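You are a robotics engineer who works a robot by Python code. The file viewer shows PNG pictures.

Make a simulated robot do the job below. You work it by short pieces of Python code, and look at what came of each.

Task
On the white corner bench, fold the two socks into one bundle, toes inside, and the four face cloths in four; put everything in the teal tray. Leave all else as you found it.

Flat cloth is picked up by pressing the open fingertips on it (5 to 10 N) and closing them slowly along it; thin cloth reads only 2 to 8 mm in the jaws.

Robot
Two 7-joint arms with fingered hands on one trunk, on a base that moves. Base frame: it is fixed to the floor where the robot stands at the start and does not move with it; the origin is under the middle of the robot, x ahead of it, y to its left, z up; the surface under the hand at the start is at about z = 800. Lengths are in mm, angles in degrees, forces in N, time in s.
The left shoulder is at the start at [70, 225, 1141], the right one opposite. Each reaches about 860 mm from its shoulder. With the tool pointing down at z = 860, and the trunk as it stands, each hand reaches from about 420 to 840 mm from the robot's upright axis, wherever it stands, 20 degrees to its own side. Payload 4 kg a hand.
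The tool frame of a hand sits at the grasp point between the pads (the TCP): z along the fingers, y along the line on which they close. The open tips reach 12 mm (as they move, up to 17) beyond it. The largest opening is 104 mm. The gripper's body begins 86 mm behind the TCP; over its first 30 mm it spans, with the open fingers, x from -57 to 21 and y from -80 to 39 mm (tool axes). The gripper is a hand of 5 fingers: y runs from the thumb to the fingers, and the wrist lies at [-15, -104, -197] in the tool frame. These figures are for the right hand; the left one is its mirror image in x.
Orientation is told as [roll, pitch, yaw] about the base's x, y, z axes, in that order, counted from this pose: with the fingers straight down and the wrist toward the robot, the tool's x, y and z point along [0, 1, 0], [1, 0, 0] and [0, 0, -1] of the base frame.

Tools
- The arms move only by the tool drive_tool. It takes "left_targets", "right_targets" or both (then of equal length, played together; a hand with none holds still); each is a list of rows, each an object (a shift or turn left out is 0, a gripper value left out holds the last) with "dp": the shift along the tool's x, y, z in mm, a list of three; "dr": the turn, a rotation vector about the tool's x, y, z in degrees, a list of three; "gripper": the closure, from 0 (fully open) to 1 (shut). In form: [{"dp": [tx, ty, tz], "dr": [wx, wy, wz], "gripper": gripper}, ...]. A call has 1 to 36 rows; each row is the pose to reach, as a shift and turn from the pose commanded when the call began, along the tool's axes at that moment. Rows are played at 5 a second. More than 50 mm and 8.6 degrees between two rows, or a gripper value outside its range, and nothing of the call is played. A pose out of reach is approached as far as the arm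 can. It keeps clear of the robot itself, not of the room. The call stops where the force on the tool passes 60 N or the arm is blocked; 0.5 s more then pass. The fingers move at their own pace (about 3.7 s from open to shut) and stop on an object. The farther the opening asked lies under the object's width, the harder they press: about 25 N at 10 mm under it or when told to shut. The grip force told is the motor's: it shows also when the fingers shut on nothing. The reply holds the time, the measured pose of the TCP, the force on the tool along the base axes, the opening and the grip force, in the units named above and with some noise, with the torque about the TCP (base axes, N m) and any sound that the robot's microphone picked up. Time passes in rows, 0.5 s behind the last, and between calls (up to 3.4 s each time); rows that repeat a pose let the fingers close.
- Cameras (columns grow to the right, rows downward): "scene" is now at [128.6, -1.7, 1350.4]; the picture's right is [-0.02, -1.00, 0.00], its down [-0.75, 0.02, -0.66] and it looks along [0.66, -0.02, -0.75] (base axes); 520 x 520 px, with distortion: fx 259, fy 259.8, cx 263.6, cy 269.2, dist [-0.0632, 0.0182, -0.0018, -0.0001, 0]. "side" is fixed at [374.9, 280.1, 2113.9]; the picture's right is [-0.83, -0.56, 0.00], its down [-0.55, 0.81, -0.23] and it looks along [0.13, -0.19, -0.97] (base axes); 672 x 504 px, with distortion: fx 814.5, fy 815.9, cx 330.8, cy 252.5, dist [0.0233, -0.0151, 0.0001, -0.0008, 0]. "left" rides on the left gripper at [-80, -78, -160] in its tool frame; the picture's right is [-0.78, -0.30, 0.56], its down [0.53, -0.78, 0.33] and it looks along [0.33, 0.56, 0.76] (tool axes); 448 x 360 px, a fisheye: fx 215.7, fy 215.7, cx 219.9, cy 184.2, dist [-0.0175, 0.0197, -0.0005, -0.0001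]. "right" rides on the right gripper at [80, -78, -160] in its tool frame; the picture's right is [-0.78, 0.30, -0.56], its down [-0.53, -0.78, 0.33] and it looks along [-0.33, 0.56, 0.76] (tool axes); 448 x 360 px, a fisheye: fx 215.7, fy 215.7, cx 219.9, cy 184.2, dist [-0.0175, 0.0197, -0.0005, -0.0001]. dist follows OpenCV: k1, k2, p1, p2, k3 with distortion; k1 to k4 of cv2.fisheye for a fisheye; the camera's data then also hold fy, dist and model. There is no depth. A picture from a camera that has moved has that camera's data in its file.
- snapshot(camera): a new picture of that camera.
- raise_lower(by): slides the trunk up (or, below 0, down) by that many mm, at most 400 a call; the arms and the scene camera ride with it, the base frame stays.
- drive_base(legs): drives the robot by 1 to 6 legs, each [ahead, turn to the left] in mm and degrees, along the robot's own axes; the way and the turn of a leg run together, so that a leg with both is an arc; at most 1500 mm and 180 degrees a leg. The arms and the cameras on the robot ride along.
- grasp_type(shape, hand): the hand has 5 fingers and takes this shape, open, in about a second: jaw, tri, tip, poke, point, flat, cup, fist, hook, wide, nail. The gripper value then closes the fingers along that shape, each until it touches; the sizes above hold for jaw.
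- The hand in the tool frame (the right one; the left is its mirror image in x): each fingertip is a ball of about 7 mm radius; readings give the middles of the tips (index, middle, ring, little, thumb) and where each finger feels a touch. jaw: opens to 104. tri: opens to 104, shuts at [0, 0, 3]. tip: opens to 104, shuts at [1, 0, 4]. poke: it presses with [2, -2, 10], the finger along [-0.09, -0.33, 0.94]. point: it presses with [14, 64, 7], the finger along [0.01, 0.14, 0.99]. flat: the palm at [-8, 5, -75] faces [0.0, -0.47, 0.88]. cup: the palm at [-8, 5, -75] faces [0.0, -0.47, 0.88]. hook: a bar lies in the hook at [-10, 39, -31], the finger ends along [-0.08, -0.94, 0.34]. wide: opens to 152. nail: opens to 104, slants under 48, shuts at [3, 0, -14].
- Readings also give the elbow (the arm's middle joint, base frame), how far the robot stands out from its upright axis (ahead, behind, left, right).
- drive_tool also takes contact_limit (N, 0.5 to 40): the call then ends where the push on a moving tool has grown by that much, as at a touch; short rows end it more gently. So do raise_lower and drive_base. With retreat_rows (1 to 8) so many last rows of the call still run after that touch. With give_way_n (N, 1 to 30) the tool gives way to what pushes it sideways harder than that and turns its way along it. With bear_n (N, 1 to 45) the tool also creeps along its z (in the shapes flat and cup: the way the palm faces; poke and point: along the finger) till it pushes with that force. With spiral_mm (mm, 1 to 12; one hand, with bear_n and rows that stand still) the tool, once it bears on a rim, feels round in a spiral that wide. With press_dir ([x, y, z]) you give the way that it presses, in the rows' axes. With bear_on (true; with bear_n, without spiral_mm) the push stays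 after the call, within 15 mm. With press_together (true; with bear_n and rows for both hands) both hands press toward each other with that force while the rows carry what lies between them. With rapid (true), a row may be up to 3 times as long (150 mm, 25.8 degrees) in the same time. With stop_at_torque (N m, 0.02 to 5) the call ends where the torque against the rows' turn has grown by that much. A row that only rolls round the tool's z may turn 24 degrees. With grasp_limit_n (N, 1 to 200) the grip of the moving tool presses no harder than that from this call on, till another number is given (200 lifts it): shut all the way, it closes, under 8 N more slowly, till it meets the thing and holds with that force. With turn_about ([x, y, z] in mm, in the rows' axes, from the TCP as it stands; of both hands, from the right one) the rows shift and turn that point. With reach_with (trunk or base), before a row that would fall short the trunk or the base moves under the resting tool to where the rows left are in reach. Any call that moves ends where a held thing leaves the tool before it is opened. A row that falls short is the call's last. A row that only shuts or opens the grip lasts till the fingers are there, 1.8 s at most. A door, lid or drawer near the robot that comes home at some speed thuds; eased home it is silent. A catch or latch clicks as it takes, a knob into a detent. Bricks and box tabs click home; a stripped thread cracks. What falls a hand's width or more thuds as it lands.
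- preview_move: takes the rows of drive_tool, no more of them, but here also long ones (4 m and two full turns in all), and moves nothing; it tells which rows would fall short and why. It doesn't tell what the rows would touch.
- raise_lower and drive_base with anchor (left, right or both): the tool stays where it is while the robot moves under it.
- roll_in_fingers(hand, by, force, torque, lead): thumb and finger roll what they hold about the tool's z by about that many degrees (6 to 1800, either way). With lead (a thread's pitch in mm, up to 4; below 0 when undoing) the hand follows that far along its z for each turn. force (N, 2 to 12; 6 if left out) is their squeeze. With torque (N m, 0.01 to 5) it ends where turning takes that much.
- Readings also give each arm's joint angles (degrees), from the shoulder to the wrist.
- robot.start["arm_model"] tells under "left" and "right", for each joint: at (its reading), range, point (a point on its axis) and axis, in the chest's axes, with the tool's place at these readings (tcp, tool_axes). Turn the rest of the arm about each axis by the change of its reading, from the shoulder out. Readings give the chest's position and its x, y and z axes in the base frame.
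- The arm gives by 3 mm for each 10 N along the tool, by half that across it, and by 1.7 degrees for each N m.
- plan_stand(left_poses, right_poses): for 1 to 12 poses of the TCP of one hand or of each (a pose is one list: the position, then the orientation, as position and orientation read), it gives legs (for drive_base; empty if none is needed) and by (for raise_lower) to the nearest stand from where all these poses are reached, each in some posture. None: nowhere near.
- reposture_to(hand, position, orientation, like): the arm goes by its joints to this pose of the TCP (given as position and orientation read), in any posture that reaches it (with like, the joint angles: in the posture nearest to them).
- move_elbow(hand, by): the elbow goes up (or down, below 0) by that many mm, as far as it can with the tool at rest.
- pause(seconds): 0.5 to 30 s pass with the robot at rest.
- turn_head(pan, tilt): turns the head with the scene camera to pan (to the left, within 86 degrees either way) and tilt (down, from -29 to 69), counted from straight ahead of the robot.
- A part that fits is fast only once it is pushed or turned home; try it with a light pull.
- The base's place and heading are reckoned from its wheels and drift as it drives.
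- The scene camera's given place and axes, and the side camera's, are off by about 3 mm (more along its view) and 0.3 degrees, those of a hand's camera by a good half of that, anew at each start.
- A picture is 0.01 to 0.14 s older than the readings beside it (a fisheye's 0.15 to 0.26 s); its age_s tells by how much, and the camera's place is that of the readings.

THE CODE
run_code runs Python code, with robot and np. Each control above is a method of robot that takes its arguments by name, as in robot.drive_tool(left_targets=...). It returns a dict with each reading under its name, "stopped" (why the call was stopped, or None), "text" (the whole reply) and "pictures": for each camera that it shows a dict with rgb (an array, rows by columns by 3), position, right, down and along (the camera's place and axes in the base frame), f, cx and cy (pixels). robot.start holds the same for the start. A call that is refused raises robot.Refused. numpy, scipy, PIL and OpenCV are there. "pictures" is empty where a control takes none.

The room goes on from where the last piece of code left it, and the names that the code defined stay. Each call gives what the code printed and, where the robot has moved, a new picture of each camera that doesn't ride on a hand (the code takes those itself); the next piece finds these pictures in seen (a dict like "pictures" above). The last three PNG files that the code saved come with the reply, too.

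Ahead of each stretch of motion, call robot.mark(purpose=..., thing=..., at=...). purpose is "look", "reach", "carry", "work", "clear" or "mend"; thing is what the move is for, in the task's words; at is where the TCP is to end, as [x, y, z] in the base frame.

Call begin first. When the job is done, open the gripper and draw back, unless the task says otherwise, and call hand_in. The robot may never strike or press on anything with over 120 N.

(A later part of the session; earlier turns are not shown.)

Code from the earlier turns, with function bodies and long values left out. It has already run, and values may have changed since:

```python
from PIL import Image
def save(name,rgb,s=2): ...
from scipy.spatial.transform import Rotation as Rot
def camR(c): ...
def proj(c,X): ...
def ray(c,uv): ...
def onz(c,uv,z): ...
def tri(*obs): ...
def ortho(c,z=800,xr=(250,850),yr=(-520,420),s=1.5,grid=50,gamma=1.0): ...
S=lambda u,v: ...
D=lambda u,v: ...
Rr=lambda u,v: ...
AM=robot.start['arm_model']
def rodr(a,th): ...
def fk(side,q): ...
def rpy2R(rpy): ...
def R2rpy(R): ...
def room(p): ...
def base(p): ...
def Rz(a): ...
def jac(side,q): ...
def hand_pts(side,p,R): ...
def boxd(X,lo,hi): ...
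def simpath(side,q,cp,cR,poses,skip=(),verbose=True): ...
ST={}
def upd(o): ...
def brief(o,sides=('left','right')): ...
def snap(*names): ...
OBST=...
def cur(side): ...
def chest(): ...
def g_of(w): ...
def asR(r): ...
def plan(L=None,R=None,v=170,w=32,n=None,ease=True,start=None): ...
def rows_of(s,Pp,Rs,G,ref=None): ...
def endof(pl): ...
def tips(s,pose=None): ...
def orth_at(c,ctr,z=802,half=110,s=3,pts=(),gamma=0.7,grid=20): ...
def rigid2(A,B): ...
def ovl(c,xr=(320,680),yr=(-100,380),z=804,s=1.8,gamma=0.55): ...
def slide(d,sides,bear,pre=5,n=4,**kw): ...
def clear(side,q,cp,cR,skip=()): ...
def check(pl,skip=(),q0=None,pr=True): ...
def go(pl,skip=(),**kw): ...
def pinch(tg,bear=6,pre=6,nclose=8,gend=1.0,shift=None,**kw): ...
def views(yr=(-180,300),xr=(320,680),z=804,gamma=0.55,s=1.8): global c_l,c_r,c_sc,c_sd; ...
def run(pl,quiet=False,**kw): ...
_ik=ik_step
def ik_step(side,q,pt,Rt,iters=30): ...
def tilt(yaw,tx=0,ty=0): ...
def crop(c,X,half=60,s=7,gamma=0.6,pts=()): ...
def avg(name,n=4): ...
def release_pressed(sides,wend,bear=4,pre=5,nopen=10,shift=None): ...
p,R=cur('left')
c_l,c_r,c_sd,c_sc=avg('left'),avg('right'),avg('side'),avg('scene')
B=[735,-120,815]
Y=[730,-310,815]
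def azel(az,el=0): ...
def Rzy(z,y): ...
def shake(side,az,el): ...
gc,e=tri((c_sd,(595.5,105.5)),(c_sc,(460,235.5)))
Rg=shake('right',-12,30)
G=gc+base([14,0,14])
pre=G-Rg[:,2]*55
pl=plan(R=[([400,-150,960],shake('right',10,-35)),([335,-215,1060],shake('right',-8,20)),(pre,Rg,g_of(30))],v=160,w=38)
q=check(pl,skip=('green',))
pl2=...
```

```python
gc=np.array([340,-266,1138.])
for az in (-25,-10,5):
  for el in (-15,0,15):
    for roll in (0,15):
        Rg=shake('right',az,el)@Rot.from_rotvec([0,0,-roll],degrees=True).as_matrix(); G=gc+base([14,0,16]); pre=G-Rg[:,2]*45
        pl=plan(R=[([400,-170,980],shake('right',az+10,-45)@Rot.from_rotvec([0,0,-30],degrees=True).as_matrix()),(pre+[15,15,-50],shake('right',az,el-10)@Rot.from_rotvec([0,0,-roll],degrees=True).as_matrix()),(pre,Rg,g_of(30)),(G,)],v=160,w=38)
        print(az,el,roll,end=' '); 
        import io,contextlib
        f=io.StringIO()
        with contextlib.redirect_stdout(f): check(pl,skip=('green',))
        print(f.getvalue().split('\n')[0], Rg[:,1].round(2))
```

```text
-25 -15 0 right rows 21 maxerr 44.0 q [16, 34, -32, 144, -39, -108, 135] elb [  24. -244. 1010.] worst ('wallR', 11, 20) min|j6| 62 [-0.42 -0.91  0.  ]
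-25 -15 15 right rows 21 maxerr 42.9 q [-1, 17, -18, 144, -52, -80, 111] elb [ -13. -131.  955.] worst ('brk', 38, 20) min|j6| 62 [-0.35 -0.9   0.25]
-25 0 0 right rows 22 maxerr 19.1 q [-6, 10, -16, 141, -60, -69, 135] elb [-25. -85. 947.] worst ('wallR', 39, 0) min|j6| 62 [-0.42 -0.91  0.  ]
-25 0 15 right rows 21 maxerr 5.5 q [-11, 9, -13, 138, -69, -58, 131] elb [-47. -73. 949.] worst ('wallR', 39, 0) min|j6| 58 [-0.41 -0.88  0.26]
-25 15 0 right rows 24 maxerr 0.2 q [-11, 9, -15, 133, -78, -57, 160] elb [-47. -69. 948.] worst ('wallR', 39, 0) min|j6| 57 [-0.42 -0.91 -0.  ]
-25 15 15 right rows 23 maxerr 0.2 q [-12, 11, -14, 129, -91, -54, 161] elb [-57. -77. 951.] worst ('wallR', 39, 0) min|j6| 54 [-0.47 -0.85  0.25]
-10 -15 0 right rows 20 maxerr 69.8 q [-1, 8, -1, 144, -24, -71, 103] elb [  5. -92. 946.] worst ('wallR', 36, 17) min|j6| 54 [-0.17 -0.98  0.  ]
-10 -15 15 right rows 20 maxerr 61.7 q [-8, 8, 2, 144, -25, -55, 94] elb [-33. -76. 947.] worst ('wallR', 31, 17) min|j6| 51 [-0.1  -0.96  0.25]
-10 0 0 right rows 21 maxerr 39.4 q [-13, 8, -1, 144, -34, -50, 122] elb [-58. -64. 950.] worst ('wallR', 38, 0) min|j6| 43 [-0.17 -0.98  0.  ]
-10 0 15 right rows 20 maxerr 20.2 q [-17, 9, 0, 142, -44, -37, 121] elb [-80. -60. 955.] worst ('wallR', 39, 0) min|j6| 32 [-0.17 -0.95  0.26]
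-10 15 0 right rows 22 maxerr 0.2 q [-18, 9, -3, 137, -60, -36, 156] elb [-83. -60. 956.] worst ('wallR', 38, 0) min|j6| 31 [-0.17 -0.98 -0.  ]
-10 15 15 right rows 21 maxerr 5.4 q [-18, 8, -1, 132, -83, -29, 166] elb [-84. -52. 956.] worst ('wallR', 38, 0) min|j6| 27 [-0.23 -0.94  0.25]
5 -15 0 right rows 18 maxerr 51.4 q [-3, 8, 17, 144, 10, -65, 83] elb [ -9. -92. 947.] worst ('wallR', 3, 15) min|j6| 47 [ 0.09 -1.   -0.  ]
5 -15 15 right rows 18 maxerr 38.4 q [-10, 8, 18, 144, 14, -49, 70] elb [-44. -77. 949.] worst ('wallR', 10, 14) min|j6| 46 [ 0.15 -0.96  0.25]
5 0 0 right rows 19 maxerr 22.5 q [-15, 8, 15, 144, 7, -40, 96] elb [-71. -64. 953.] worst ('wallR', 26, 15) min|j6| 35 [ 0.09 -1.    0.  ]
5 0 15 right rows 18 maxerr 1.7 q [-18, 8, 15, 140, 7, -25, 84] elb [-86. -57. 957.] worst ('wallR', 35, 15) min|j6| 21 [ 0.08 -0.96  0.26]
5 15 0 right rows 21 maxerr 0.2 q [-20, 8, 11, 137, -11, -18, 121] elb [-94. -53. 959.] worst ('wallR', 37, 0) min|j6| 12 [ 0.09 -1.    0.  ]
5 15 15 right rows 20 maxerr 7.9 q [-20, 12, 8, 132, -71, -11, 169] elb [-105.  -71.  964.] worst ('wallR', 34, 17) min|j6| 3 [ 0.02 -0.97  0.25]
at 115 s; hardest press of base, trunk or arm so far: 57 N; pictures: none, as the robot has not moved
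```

```python
def rollz(R,a): return R@Rot.from_rotvec([0,0,a],degrees=True).as_matrix()
def preview(pl):
    args={}
    for s in pl:
        idx=np.unique(np.linspace(0,len(pl[s][0])-1,min(36,len(pl[s][0]))).round().astype(int))
        args[s+'_targets']=rows_of(s,pl[s][0][idx],np.array(pl[s][1])[idx],np.array(pl[s][2])[idx])
    t=robot.preview_move(**args)['text']; print('preview:',' | '.join(l for l in t.split('\n') if 'fingertips at' not in l)); return t.startswith('every row')
Rg=shake('right',-16,16); G=gc+base([14,0,16]); pre=G-Rg[:,2]*42
pl=plan(R=[([410,-175,975],rollz(shake('right',-6,-42),-30)),([335,-230,1085],shake('right',-15,8)),(pre,Rg,g_of(30))],v=160,w=38)
check(pl); ok=preview(pl)
if ok:
    robot.mark(purpose='reach',thing='green face cloth',at=G.tolist())
    go(pl,skip=('green',))
    c_l,c_r,c_sd,c_sc=snap('left','right','side','scene')
    T=tips('right')
    Image.fromarray(np.hstack([crop(c,gc,half=50,s=6,gamma=0.9,pts=[gc,*T]) for c in (c_r,c_sd,c_sc)])).save('a.png')
    save('hands.png',np.hstack([c_l['rgb'],c_r['rgb']]),2)
```

```text
right rows 22 maxerr 0.2 q [-25, 10, -7, 139, -77, -42, 169] elb [-122.  -48.  970.] worst ('green', 8, 20) min|j6| 40
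hands gap min 233 at 0 OK
preview: every row is in reach
right rows 22 maxerr 0.2 q [-25, 10, -7, 139, -77, -42, 169] elb [-122.  -48.  970.] worst ('wallR', 38, 0) min|j6| 40
hands gap min 233 at 0 OK
t 119.8 stopped: None
  right [315.9, -256.8, 1142.9] [105.8, 0.1, -106.0] F [0.9, 0.4, -2.1] w 30.3 gf 0.1 q [-24, 14, -9, 140, -76, -47, 170] elb [-125.0, -71.0, 973.0]
  * right joints allow a turn about the tool's z of: [10.0, -10.0]
  * hardest press of base, trunk or arm so far: 57 N
  * stops so far: 2
at 120 s; hardest press of base, trunk or arm so far: 57 N; pictures: scene, side, a.png, hands.png
```

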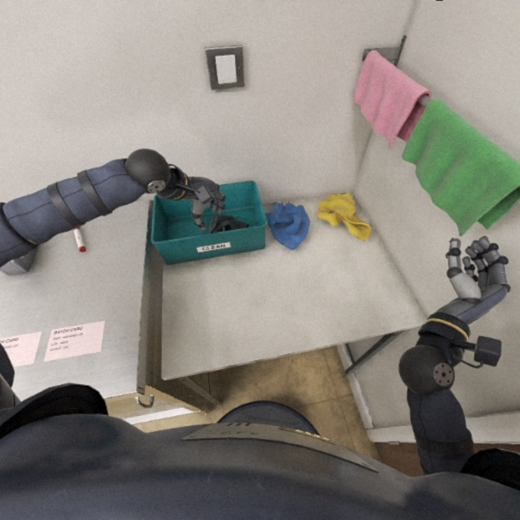

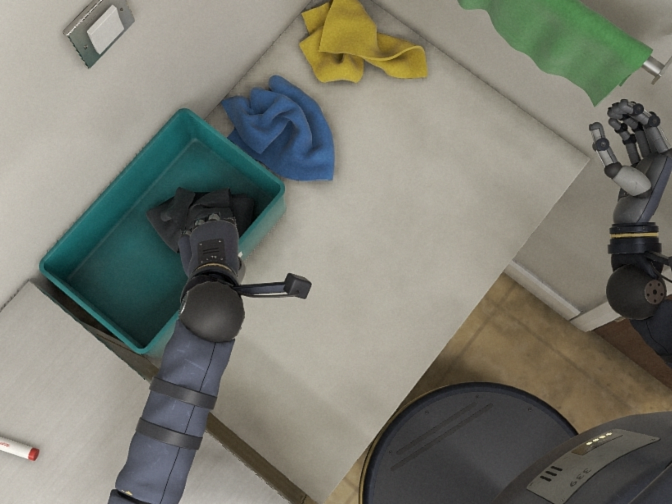

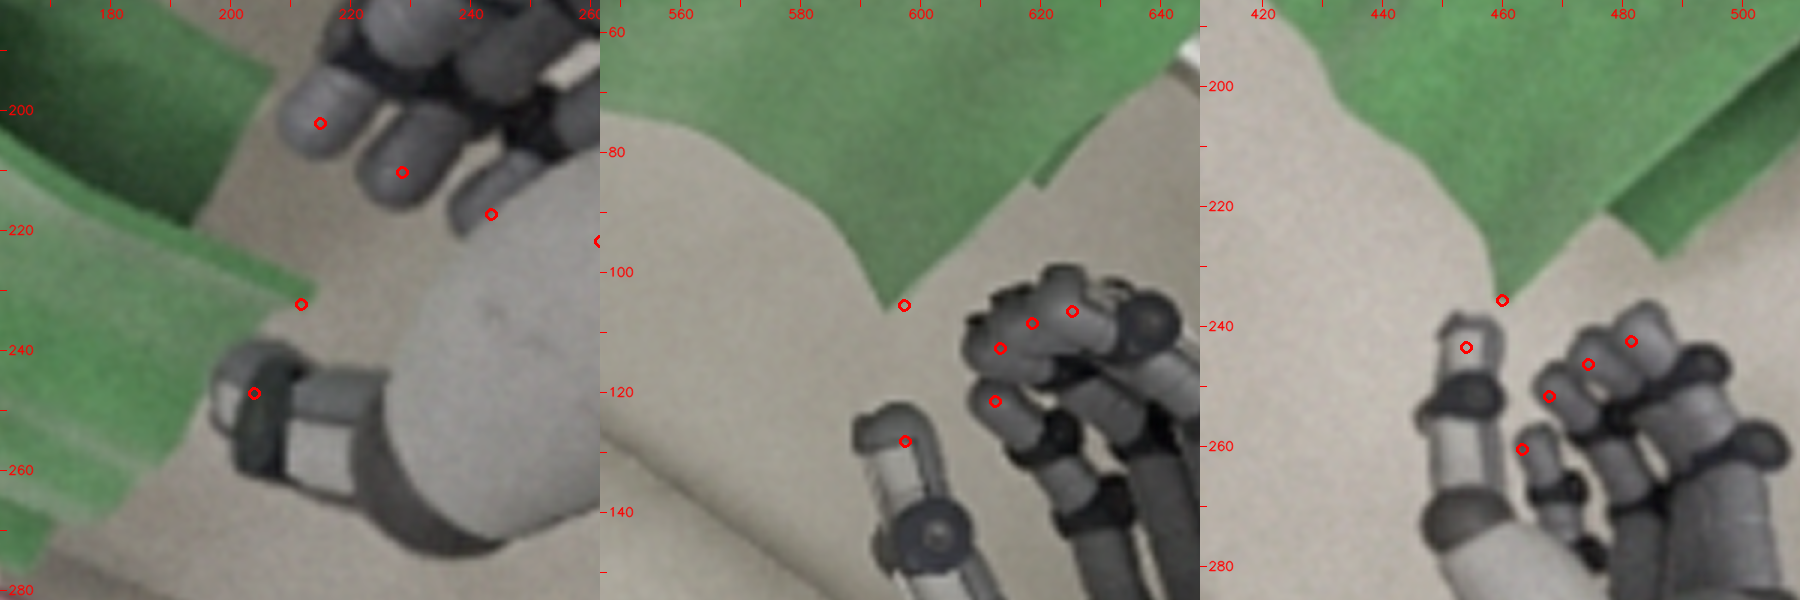

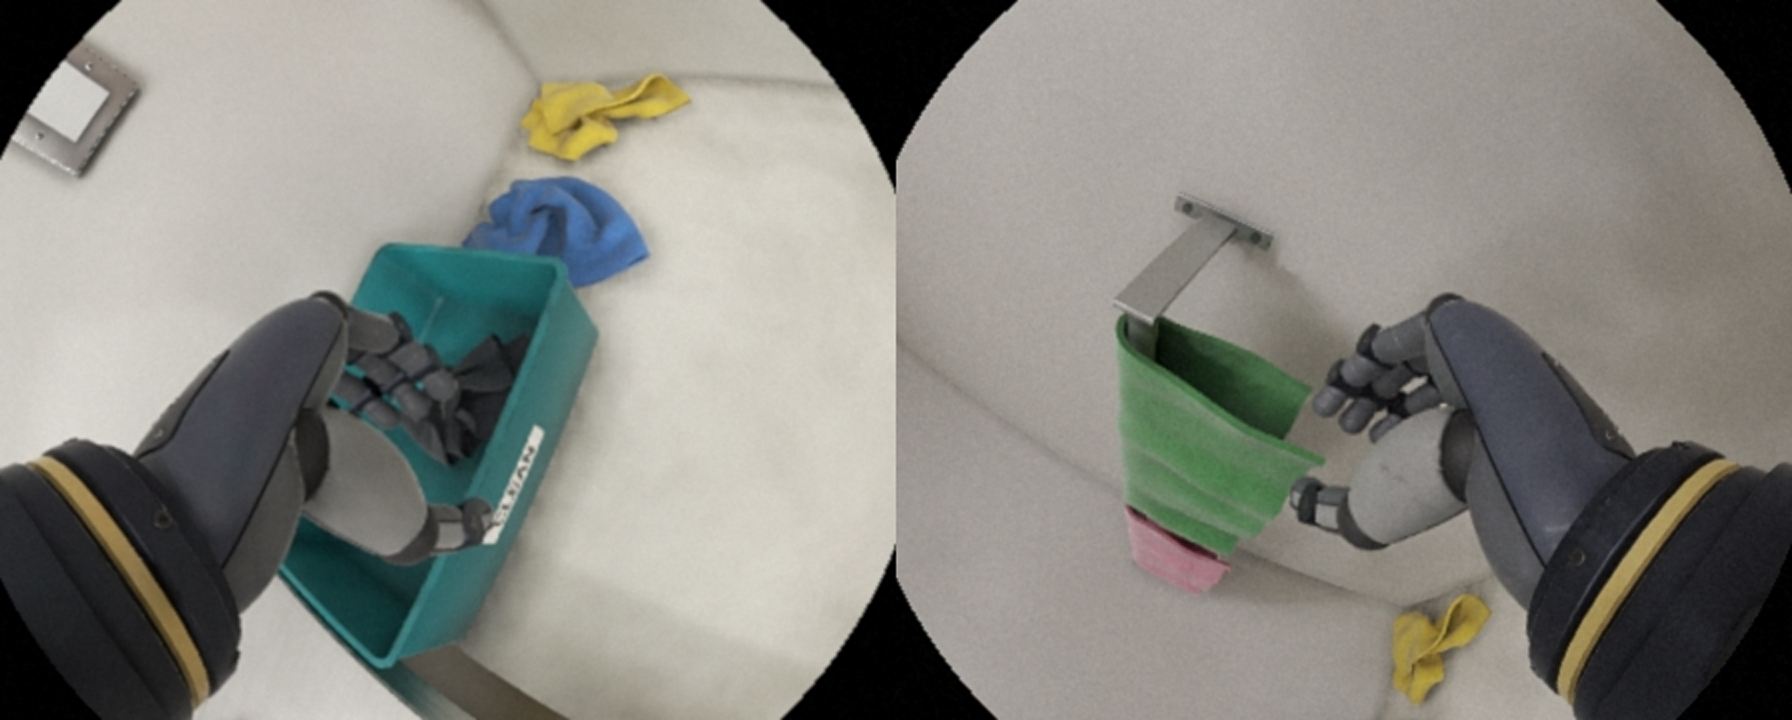

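```python
gc,e=tri((c_r,(213.5,231)),(c_sd,(594.3,106.5)),(c_sc,(459.5,236)));print(gc,e,room(gc))
G=gc+base([10,-2,18]); print(G)
go(plan(R=[(G,Rg)],v=60),skip=('green',))
o=go(plan(R=[(G,Rg,1.0)],n=7,ease=False),skip=('green',))
c_l,c_r,c_sd,c_sc=snap('left','right','side','scene')
Image.fromarray(np.hstack([crop(c,gc,half=50,s=6,gamma=0.9) for c in (c_r,c_sd,c_sc)])).save('a.png')
print(ST['right_fingertips'])
```

```text
[ 340.9 -266.5 1135.9] [2.2, 2.4, 0.4] [ 361.59029772 -237.671026   1135.9       ]
[ 350.70249685 -269.31265986 1153.9       ]
right rows 5 maxerr 0.2 q [-15, 14, -10, 136, -70, -48, 164] elb [-81. -88. 959.] worst ('wallR', 61, 4) min|j6| 47
hands gap min 352 at 4 OK
t 121.1 stopped: None
  right [350.8, -268.7, 1153.8] [105.8, 0.1, -106.1] F [-1.7, -0.3, -1.0] w 30.3 gf 0.0 q [-15, 14, -10, 136, -70, -48, 164] elb [-81.0, -88.0, 958.0]
  * right joints allow a turn about the tool's z of: [20.0, -240.0]
  * hardest press of base, trunk or arm so far: 57 N
  * stops so far: 2
right rows 7 maxerr 0.1 q [-15, 14, -10, 136, -70, -48, 164] elb [-81. -89. 959.] worst ('wallR', 61, 4) min|j6| 48
hands gap min 351 at 0 OK
t 124.2 stopped: None
  right [350.4, -269.6, 1153.7] [106.3, 0.1, -106.1] F [-1.9, 0.1, -0.7] w 8.1 gf 24.6 q [-15, 14, -10, 136, -70, -48, 164] elb [-81.0, -88.0, 958.0]
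  * right joints allow a turn about the tool's z of: [20.0, -250.0]
  * hardest press of base, trunk or arm so far: 57 N
  * stops so far: 2
[[6.1, 10.4, 3.2], [-9.8, 8.5, 1.8], [-28.1, 7.6, 0.1], [-41.3, 8.6, -11.8], [1.6, -2.0, 0.1]]
at 124 s; hardest press of base, trunk or arm so far: 57 N; pictures: scene, side, a.png
```

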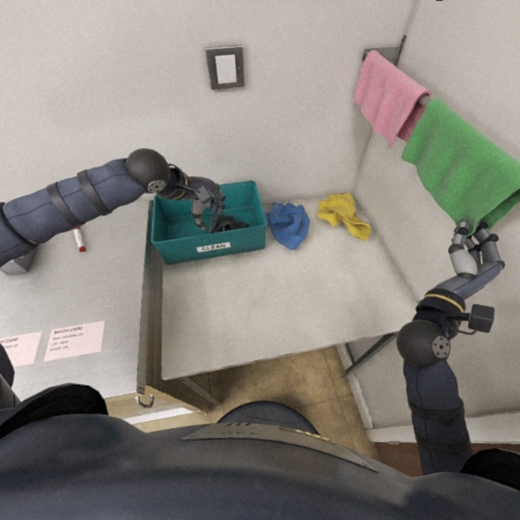

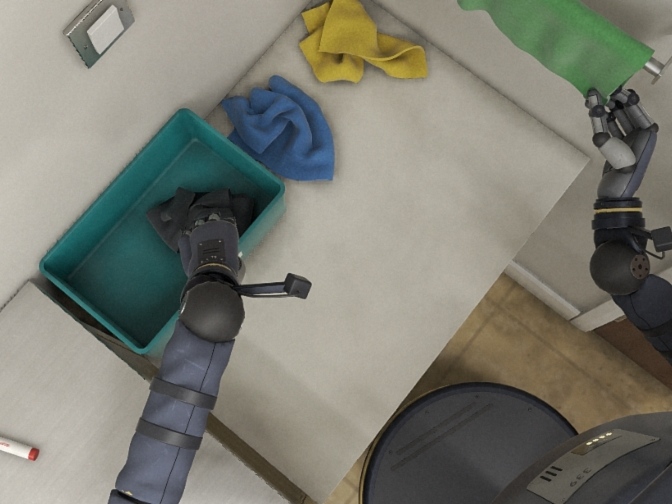

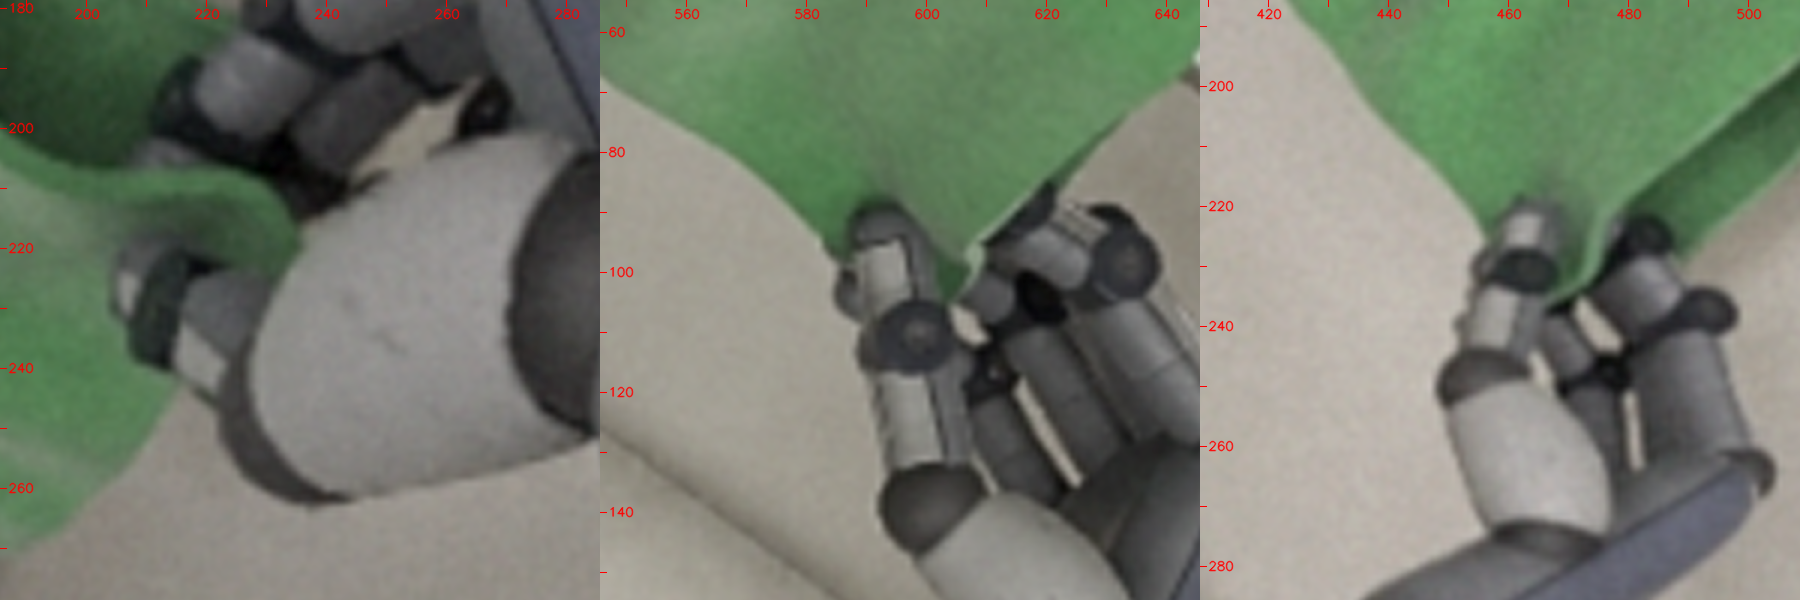

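```python
pl=plan(R=[([372,-195,1170],shake('right',-2,8)),([420,-90,1200],shake('right',25,-8)),([470,20,1215],shake('right',55,-25))],
        L=[([610,170,1005],shake('left',-70,-65)@Rot.from_rotvec([0,0,0],degrees=True).as_matrix() if False else rpy2R([0,0,-40])@Rot.from_rotvec([0,20,0],degrees=True).as_matrix()),([560,190,995],shake('left',-110,-45)),([510,200,985],shake('left',-105,-20),g_of(38))],v=130,w=34)
print(R2rpy(pl['left'][1][5]).round(),R2rpy(shake('left',-110,-45)).round(), R2rpy(shake('left',-105,-20)).round())
q=check(pl,skip=('green',)); preview(pl)
```

```text
[  7.  -2. -36.] [-45.   0. -20.] [-70.   0. -15.]
left rows 20 maxerr 0.0 q [-8, 75, -32, 120, 46, 9, 86] elb [ 326.  654. 1179.] worst ('counter', 78, 19) min|j6| 0
right rows 20 maxerr 39.1 q [32, 6, -23, 138, 26, -90, 84] elb [ 171. -146. 1003.] worst ('rail', 64, 2) min|j6| 47
hands gap min 261 at 4 NOT OK
preview: right hand would fall short: row 4, 5, 6, 7, 8, 9, 10, 11, 12, 13, 14, 15, 16, 17, 18, 19, 20 (row 4: joint 4 at its end (1 is at the shoulder); short by 10.0 mm and 2.0 degrees; another posture of the arm reaches the last pose; with reach_with the robot looks for a place from which the rows are in reach)
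at 124 s; hardest press of base, trunk or arm so far: 57 N; pictures: scene, side
```

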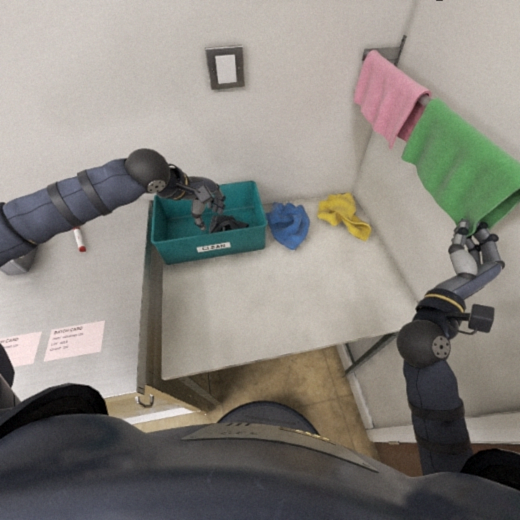

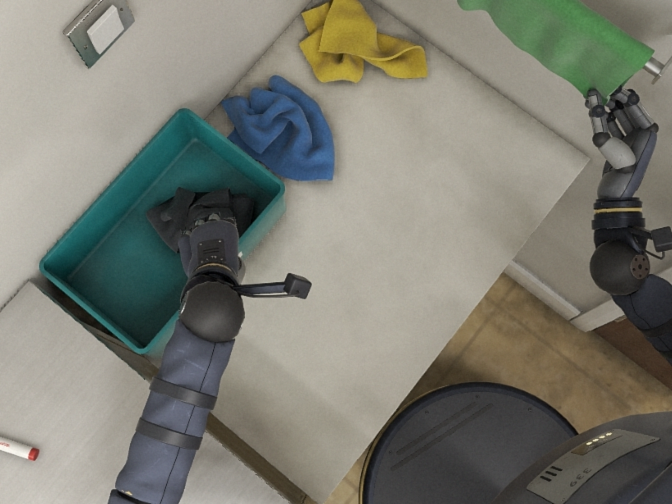

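```python
pl=plan(R=[([400,-225,1160],shake('right',-12,12)),([470,-130,1190],shake('right',15,-5)),([510,0,1212],shake('right',50,-25))],v=120,w=30)
q=check(pl,skip=('green',)); ok=preview(pl)
if ok and q['ok']:
    robot.mark(purpose='carry',thing='green face cloth',at=[510,0,1212])
    go(pl,skip=('green',)); OBST.pop('green')
    c_l,c_r,c_sd,c_sc=snap('left','right','side','scene')
    save('hands.png',np.hstack([c_l['rgb'],c_r['rgb']]),2)
```

```text
right rows 17 maxerr 0.1 q [41, 19, -34, 131, 25, -80, 100] elb [ 172. -223. 1047.] worst ('wallR', 44, 14) min|j6| 48
hands gap min 112 at 16 OK
preview: every row is in reach
right rows 17 maxerr 0.1 q [41, 19, -34, 131, 25, -80, 100] elb [ 172. -223. 1047.] worst ('wallR', 44, 14) min|j6| 48
hands gap min 112 at 16 OK
t 128.1 stopped: None
  right [509.5, 1.4, 1210.5] [64.7, -0.2, -39.5] F [0.1, -2.8, -1.8] w 1.9 gf 24.5 q [42, 20, -35, 131, 26, -79, 100] elb [171.0, -229.0, 1051.0]
  * right joints allow a turn about the tool's z of: [80.0, -360.0]
  * hardest press of base, trunk or arm so far: 57 N
  * stops so far: 2
at 128 s; hardest press of base, trunk or arm so far: 57 N; pictures: scene, side, hands.png
```

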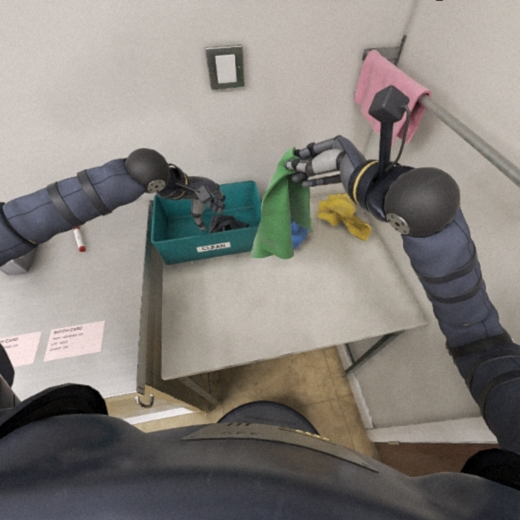

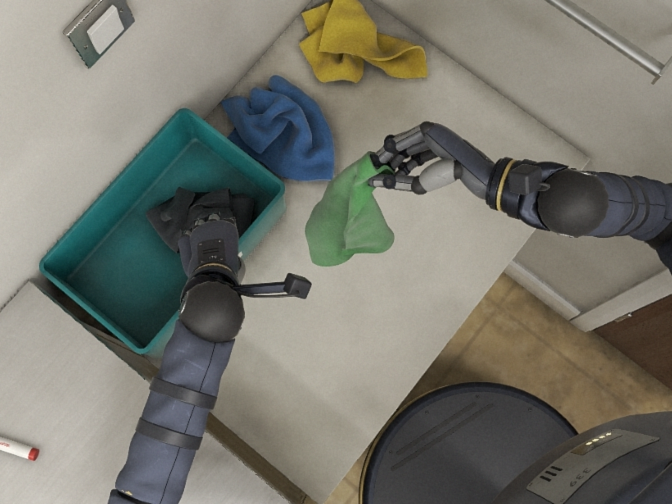

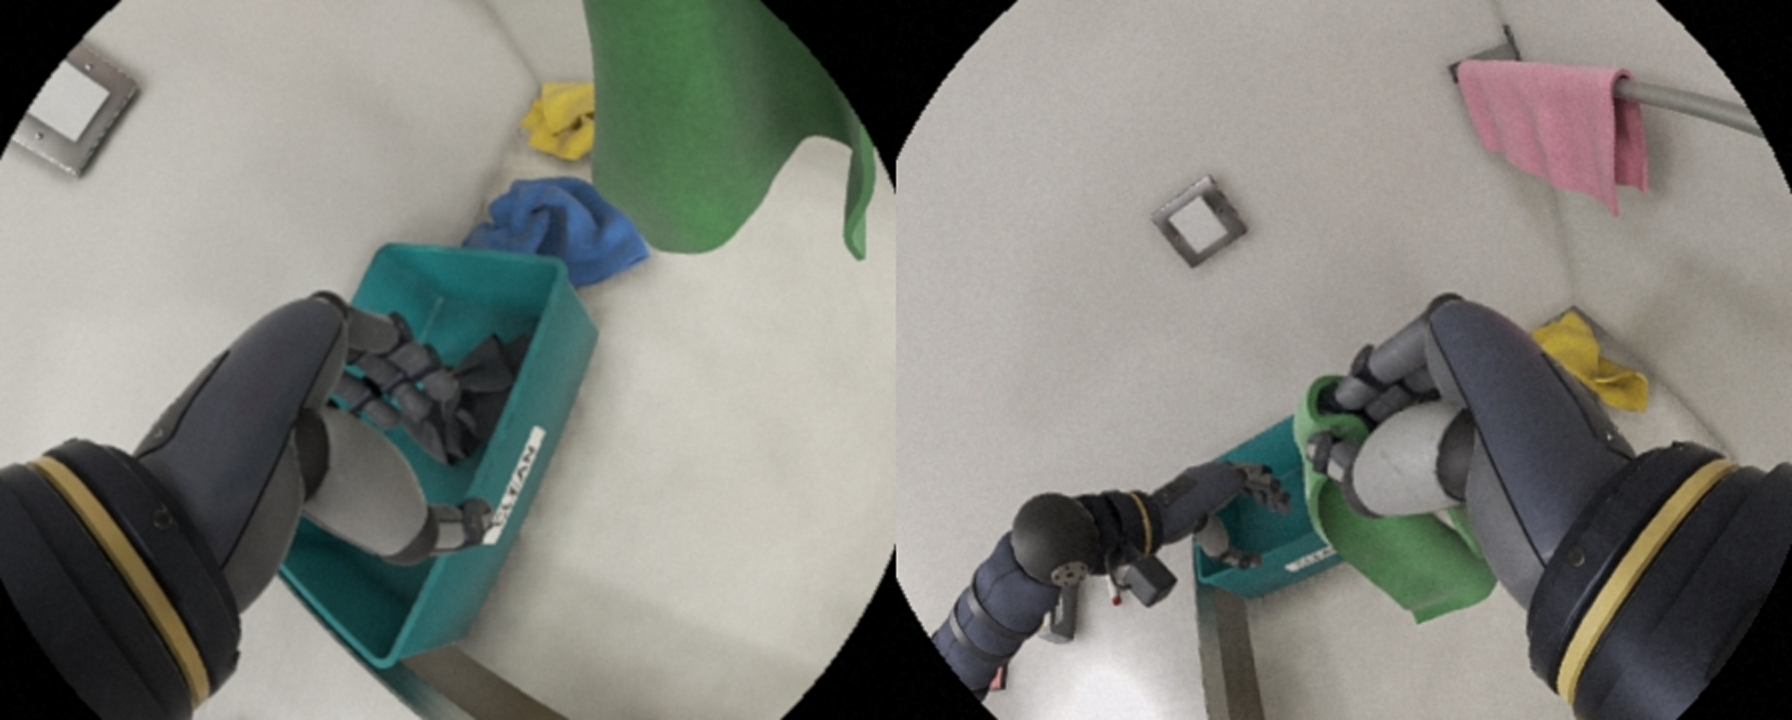

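```python
def multi(X,spec,size=600,gamma=0.9,pts=(),name='a.png',cols=2):
    ims=[crop(c,X,half=h,s=size/(2*h),gamma=gamma,pts=pts)[:size-2,:size-2] for c,h in spec]
    while len(ims)%cols: ims.append(np.zeros_like(ims[0]))
    Image.fromarray(np.vstack([np.hstack(ims[i:i+cols]) for i in range(0,len(ims),cols)])).save(name)
c_l,c_r,c_sd,c_sc=avg('left',2),avg('right',2),avg('side',2),avg('scene',2)
multi([515,10,1020],[(c_sc,75),(c_sd,75),(c_l,110),(c_r,90)],size=750)
```

```text
at 132 s; hardest press of base, trunk or arm so far: 57 N; pictures: a.png
```

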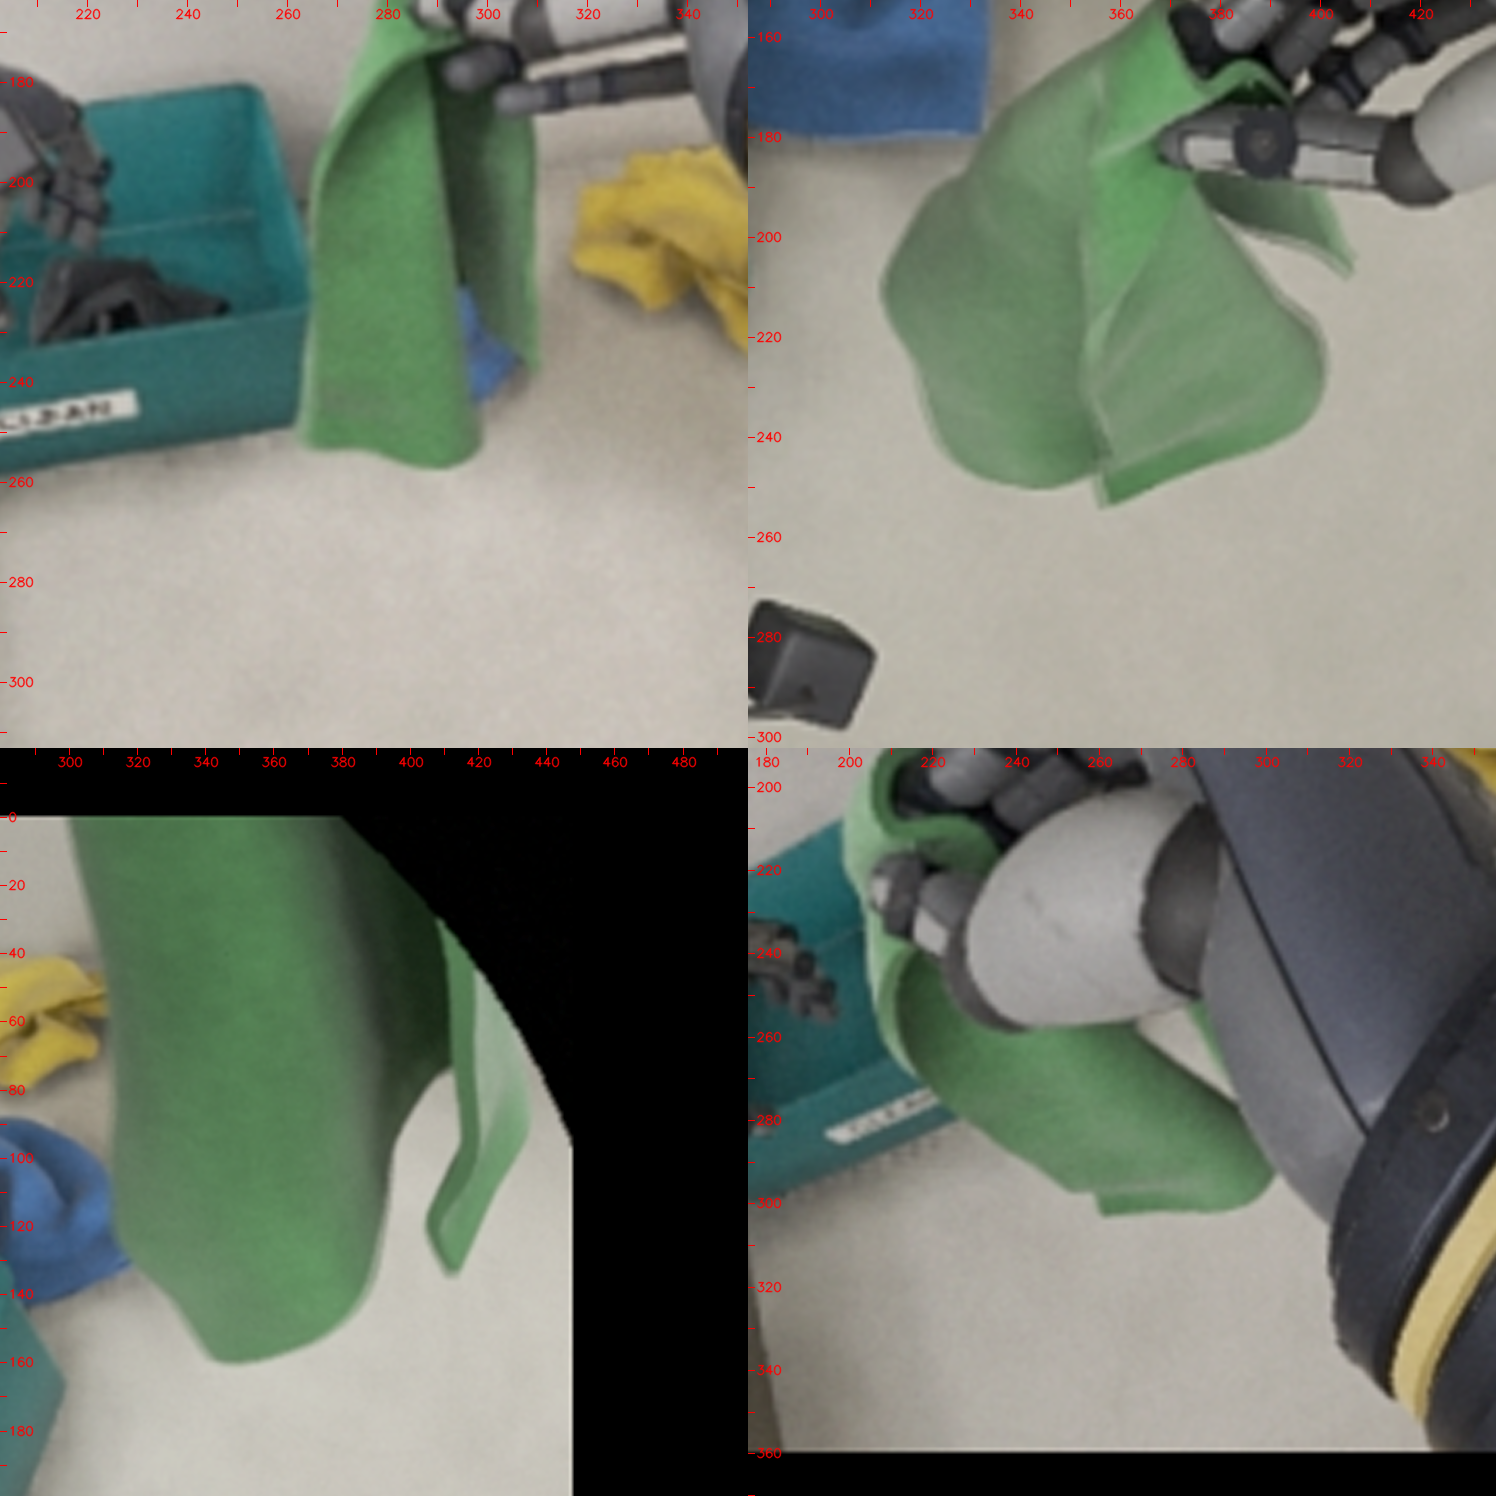

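```python
a=snap('side')[0]; c_l,c_r,c_sd,c_sc=snap('left','right','side','scene')
print(np.abs(a['rgb'].astype(int)-c_sd['rgb'])[150:280,300:420].max(), robot.snapshot(camera='side')['text'])
multi([500,20,1000],[(c_sc,55),(c_sd,60),(c_l,90),(c_r,70)],size=750)
```

```text
133 taken
at 136 s; hardest press of base, trunk or arm so far: 57 N; pictures: a.png
```

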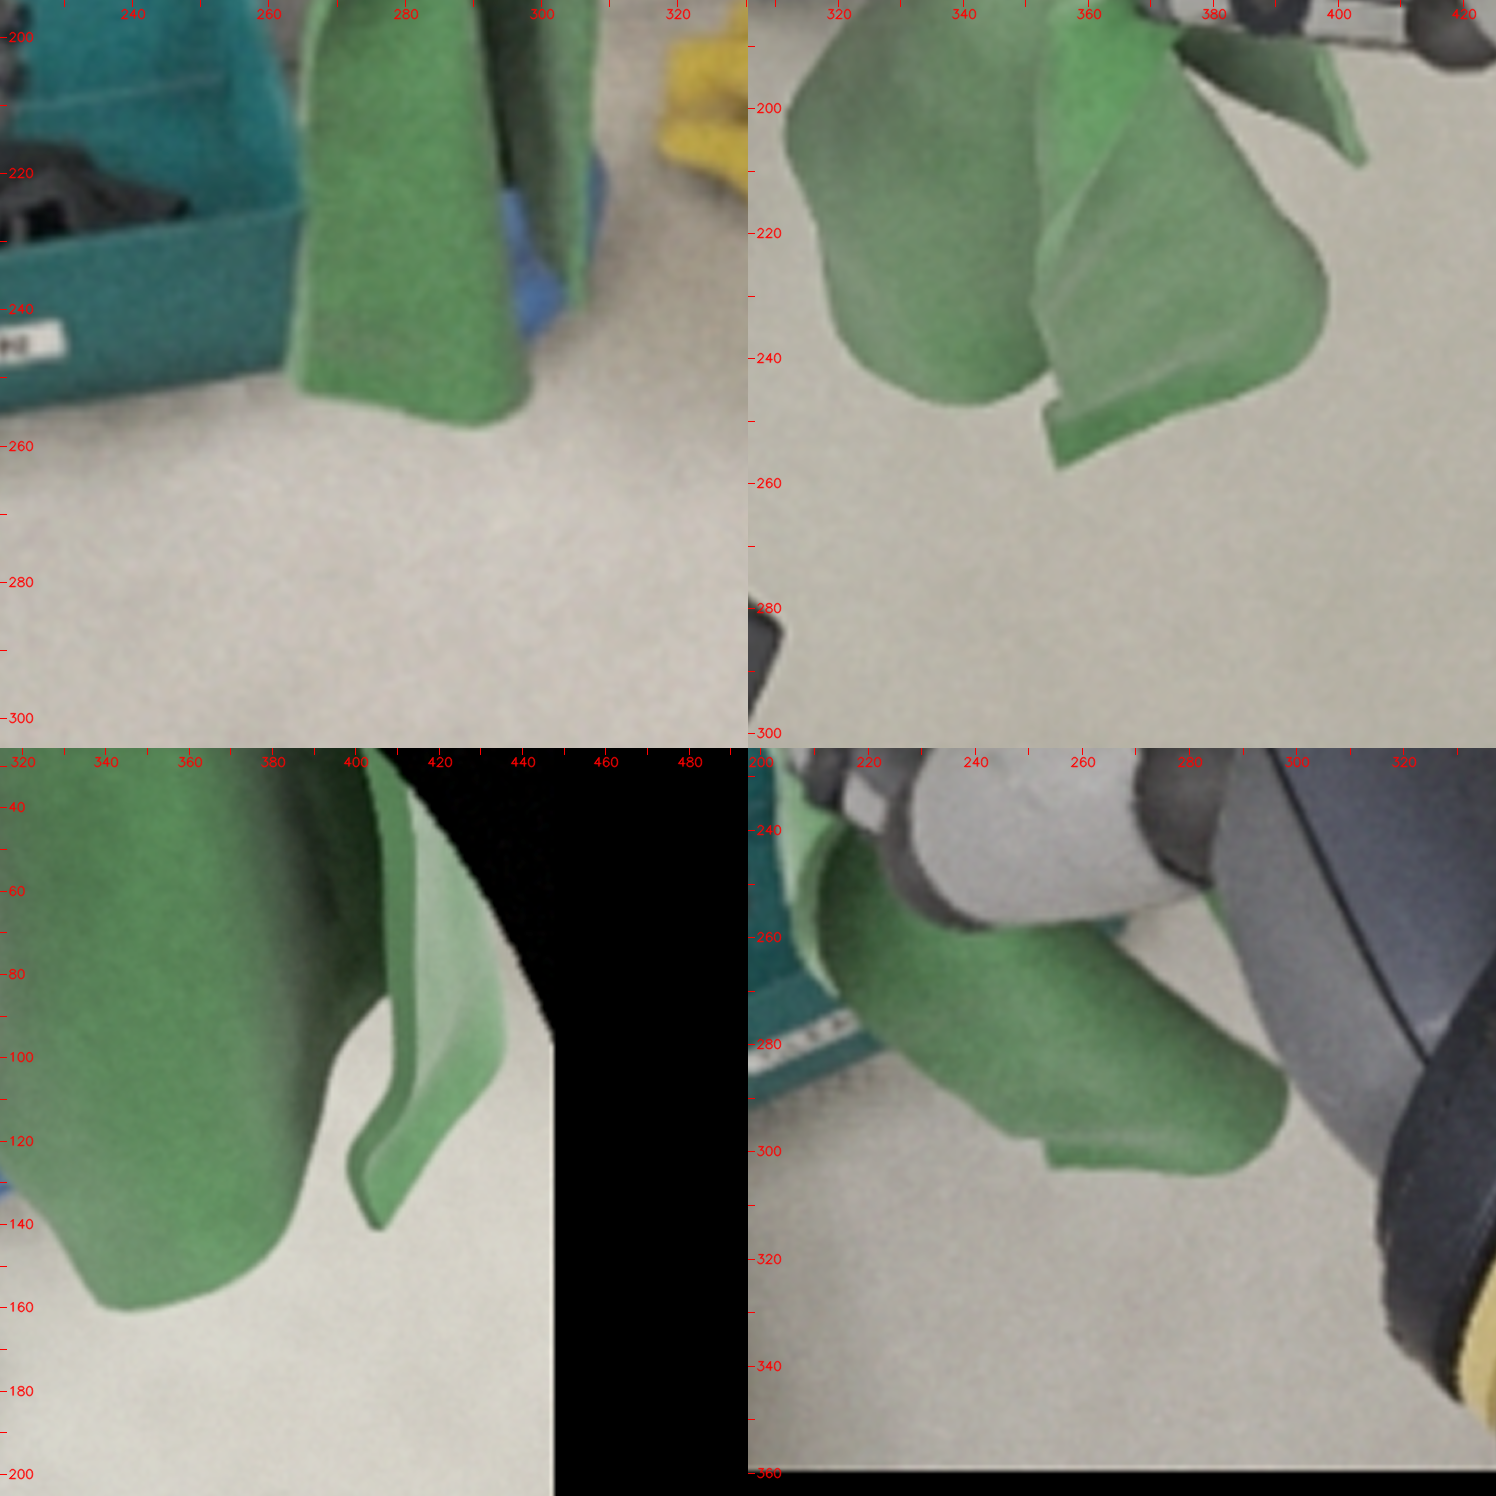

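```python
B,e=tri((c_sd,(355,257.5)),(c_l,(405.5,141)),(c_r,(254,303)),(c_sc,(265,252)));print('B',B,e)
print('crease end',tri((c_sd,(353,248)),(c_l,(399,126))))
print('fold bottom',tri((c_sd,(396,238)),(c_l,(435,99)),(c_sc,(296,255))))
print('B2',tri((c_sd,(404,209)),(c_sc,(305,240))))
def swivel_set(side,q,pos,R,step=4,n=45):
    """IK solutions for a base-frame pose along the elbow's swivel, from seed q"""
    cp,cR=chest(); pt=cR.T@(np.array(pos,float)-cp); Rt=cR.T@R
    lo=AM[side]['range'][1][0]; AM[side]['range'][1][0]=-23
    q,e,er=_ik(side,q,pt,Rt,200); out=[]
    if e<1 and er<1:
        out=[q]
        for sg in (1,-1):
            qq=q.copy(); prev=None; br=[]
            for i in range(n):
                J=jac(side,qq)[3]; J[:3]/=1000; nv=np.linalg.svd(J)[2][-1]
                nv=nv*(sg if prev is None else np.sign(nv@prev)); prev=nv
                qn,e,er=_ik(side,qq+nv*step*1.5,pt,Rt)
                if e>1 or er>1 or np.abs(qn-qq).max()<0.5: break
                qq=qn; br.append(qq)
            out=out+br if sg==1 else br[::-1]+out
    AM[side]['range'][1][0]=lo
    return out
Rl=shake('left',-105,-15)
for q in swivel_set('left',[30,20,-30,110,0,-50,90],B+[10,60,20],Rl)[::3]:
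    print(q.round().astype(int).tolist(),clear('left',q,*chest()))
```

```text
B [ 499.9   46.5 1002.1] [0.4, 0.8, 1.1, 0.5]
crease end (array([ 508.5,   39.3, 1011.9]), [0.6, 1.1])
fold bottom (array([ 468.8,  -12.2, 1000.4]), [1.7, 6.8, 3.7])
B2 (array([ 478.7,  -39.1, 1041.6]), [0.3, 0.2])
[3, -23, 31, 122, 54, -88, 12] ('counter', 70, array([173., 245., 966.]))
[-2, -14, 23, 122, 59, -79, 19] ('counter', 41, array([169., 300., 950.]))
[-6, -3, 15, 122, 63, -69, 25] ('counter', 19, array([174., 360., 943.]))
[-8, 7, 9, 122, 66, -58, 30] ('counter', 13, array([187., 420., 946.]))
[-9, 19, 2, 122, 68, -48, 36] ('counter', 15, array([208., 476., 961.]))
[-9, 29, -5, 122, 69, -37, 42] ('counter', 25, array([236., 524., 985.]))
[-7, 40, -12, 122, 68, -27, 50] ('counter', 42, array([ 266.,  561., 1015.]))
[-4, 48, -20, 122, 63, -18, 59] ('counter', 63, array([ 294.,  584., 1045.]))
[0, 53, -26, 122, 55, -13, 71] ('counter', 84, array([ 315.,  596., 1068.]))
[3, 56, -31, 122, 45, -10, 84] ('counter', 98, array([ 328.,  602., 1083.]))
[5, 59, -35, 122, 33, -8, 97] ('counter', 104, array([ 336.,  605., 1093.]))
[8, 60, -38, 122, 21, -7, 110] ('counter', 105, array([ 343.,  606., 1101.]))
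[10, 61, -41, 122, 9, -7, 122] ('counter', 106, array([ 349.,  608., 1108.]))
[12, 62, -43, 122, -3, -7, 135] ('counter', 107, array([ 354.,  608., 1114.]))
[14, 63, -47, 122, -15, -7, 148] ('counter', 107, array([ 359.,  609., 1120.]))
[17, 64, -50, 122, -26, -8, 161] ('counter', 108, array([ 365.,  609., 1127.]))
[21, 66, -55, 122, -38, -9, 173] ('counter', 109, array([ 372.,  609., 1136.]))
[20, 66, -54, 122, -36, -9, 172] ('counter', 109, array([ 371.,  609., 1135.]))
[22, 66, -56, 122, -40, -9, 176] ('counter', 109, array([ 373.,  609., 1138.]))
[20, 66, -54, 122, -36, -9, 172] ('counter', 109, array([ 371.,  609., 1135.]))
[22, 66, -56, 122, -40, -9, 176] ('counter', 109, array([ 373.,  609., 1138.]))
[20, 66, -54, 122, -36, -9, 172] ('counter', 109, array([ 371.,  609., 1135.]))
[22, 66, -56, 122, -40, -9, 176] ('counter', 109, array([ 373.,  609., 1138.]))
[20, 66, -54, 122, -36, -9, 172] ('counter', 109, array([ 371.,  609., 1135.]))
[22, 66, -56, 122, -40, -9, 176] ('counter', 109, array([ 373.,  609., 1138.]))
at 136 s; hardest press of base, trunk or arm so far: 57 N; pictures: none, as the robot has not moved
```

```python
def jpath(side,q1,skip=(),pr=True):
    q0=np.array(ST[side+'_joint angles']); cp,cR=chest(); worst=('',999,0); Pts=[]; gap=999
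    oth='left' if side=='right' else 'right'; ho=hand_pts(oth,*cur(oth))
    for t in np.linspace(0,1,21):
        q=q0+(np.array(q1)-q0)*t; c=clear(side,q,cp,cR,skip); p,R,_,_=fk(side,q); p=cp+cR@p; Pts.append(p)
        h=hand_pts(side,p,cR@R); gap=min(gap,(np.linalg.norm(h[0][:,None]-ho[0][None],axis=2)-h[1][:,None]-ho[1][None]).min())
        if c[1]<worst[1]: worst=(c[0],c[1],round(t,2))
    if pr: print('jpath worst',worst,'gap',round(gap),'tcp',np.array(Pts)[::4].round().tolist())
    return worst[1]>3 and gap>5
def repost(side,pos,R,like):
    o=upd(robot.reposture_to(hand=side,position=[float(a) for a in pos],orientation=[float(a) for a in R2rpy(R)],like=[float(a) for a in like])); brief(o,[side]); return o
Rl=shake('left',-114,-12); GB=B+azel(-118)*13+[0,0,18]; pre=GB-Rl[:,2]*75
sols=swivel_set('left',[-9,29,-5,122,69,-37,42],pre,Rl)
for q in sols[::3][2:9]: print(q.round().astype(int).tolist(),clear('left',q,*chest()))
q1=min(sols,key=lambda q:abs(clear('left',q,*chest())[2][2]-1000)+1000*(q[1]<10)); print(q1.round()); jpath('left',q1)
pl=plan(L=[(GB,Rl),([500,160,1090],shake('left',-112,-45)),([480,150,1100],-35)],R=[([510,1,1210],),([480,-40,1180],shake('right',55,-45)),([440,-70,1100],20)],start={'left':(pre,Rl),'right':cur('right')})
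check(pl,q0={'left':q1,'right':ST['right_joint angles']})
```

```text
[5, -8, 23, 114, 67, -84, 20] ('counter', 13, array([219., 314., 947.]))
[1, 2, 15, 114, 72, -74, 24] ('counter', -9, array([225., 371., 944.]))
[-1, 12, 8, 114, 78, -63, 27] ('counter', -6, array([237., 428., 951.]))
[-2, 23, 1, 114, 83, -52, 29] ('counter', 4, array([256., 480., 969.]))
[-1, 33, -7, 114, 89, -41, 30] ('counter', 18, array([281., 525., 996.]))
[1, 43, -16, 114, 96, -31, 29] ('counter', 45, array([ 307.,  558., 1028.]))
[6, 51, -25, 114, 104, -22, 26] ('counter', 77, array([ 332.,  580., 1061.]))
[ -1.  33.  -7. 114.  89. -41.  30.]
jpath worst ('counter', 17, np.float64(0.95)) gap 98 tcp [[639.0, 150.0, 1007.0], [583.0, 98.0, 999.0], [539.0, 64.0, 1005.0], [515.0, 53.0, 1020.0], [512.0, 65.0, 1033.0], [524.0, 102.0, 1036.0]]
left rows 20 maxerr 0.1 q [51, 41, -41, 140, 48, -109, 57] elb [ 470.  471. 1123.] worst ('counter', -1, 2) min|j6| 37
right rows 20 maxerr 0.1 q [60, 37, -49, 122, 62, -87, 25] elb [ 156. -313. 1146.] worst ('wallR', -48, 15) min|j6| 79
hands gap min 99 at 19 NOT OK
at 136 s; hardest press of base, trunk or arm so far: 57 N; pictures: none, as the robot has not moved
```

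```python
pl0,Rl0=cur('left')
sols=swivel_set('left',ST['left_joint angles'],pl0,Rl0)
Rl=shake('left',-114,-20); pre=GB-Rl[:,2]*65
pl=plan(L=[([585,150,1020],shake('left',-125,-55)),(pre,Rl,g_of(27)),(GB,)],v=150,w=36)
for zt in (1192,1130,1080,1040):
    q=min(sols,key=lambda q:abs(clear('left',q,*chest())[2][2]-zt)+1000*(q[1]<5)); print(zt,q.round().astype(int).tolist(),clear('left',q,*chest()))
    check(pl,q0={'left':q,'right':ST['right_joint angles']})
```

```text
1192 [65, 55, -70, 108, 57, -61, 33] ('trayF', 89, array([ 471.,  527., 1192.]))
left rows 14 maxerr 0.2 q [23, 50, -48, 118, 49, -19, 78] elb [ 383.  548. 1071.] worst ('counter', 87, 13) min|j6| 8
hands gap min 114 at 0 OK
1130 [49, 49, -49, 108, 52, -71, 26] ('trayF', 89, array([ 456.,  513., 1135.]))
left rows 14 maxerr 0.2 q [13, 42, -34, 118, 59, -28, 61] elb [ 347.  531. 1030.] worst ('counter', 46, 13) min|j6| 24
hands gap min 114 at 0 OK
1080 [39, 41, -33, 108, 46, -79, 18] ('trayF', 89, array([ 438.,  487., 1086.]))
left rows 14 maxerr 0.1 q [3, 24, -15, 118, 61, -46, 44] elb [279. 468. 970.] worst ('counter', -7, 13) min|j6| 46
hands gap min 114 at 0 NOT OK
1040 [33, 30, -20, 108, 39, -88, 9] ('counter', 56, array([ 415.,  444., 1040.]))
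left rows 14 maxerr 0.2 q [1, 8, -3, 118, 58, -61, 33] elb [233. 398. 946.] worst ('counter', -18, 8) min|j6| 61
hands gap min 114 at 0 NOT OK
at 136 s; hardest press of base, trunk or arm so far: 57 N; pictures: none, as the robot has not moved
```

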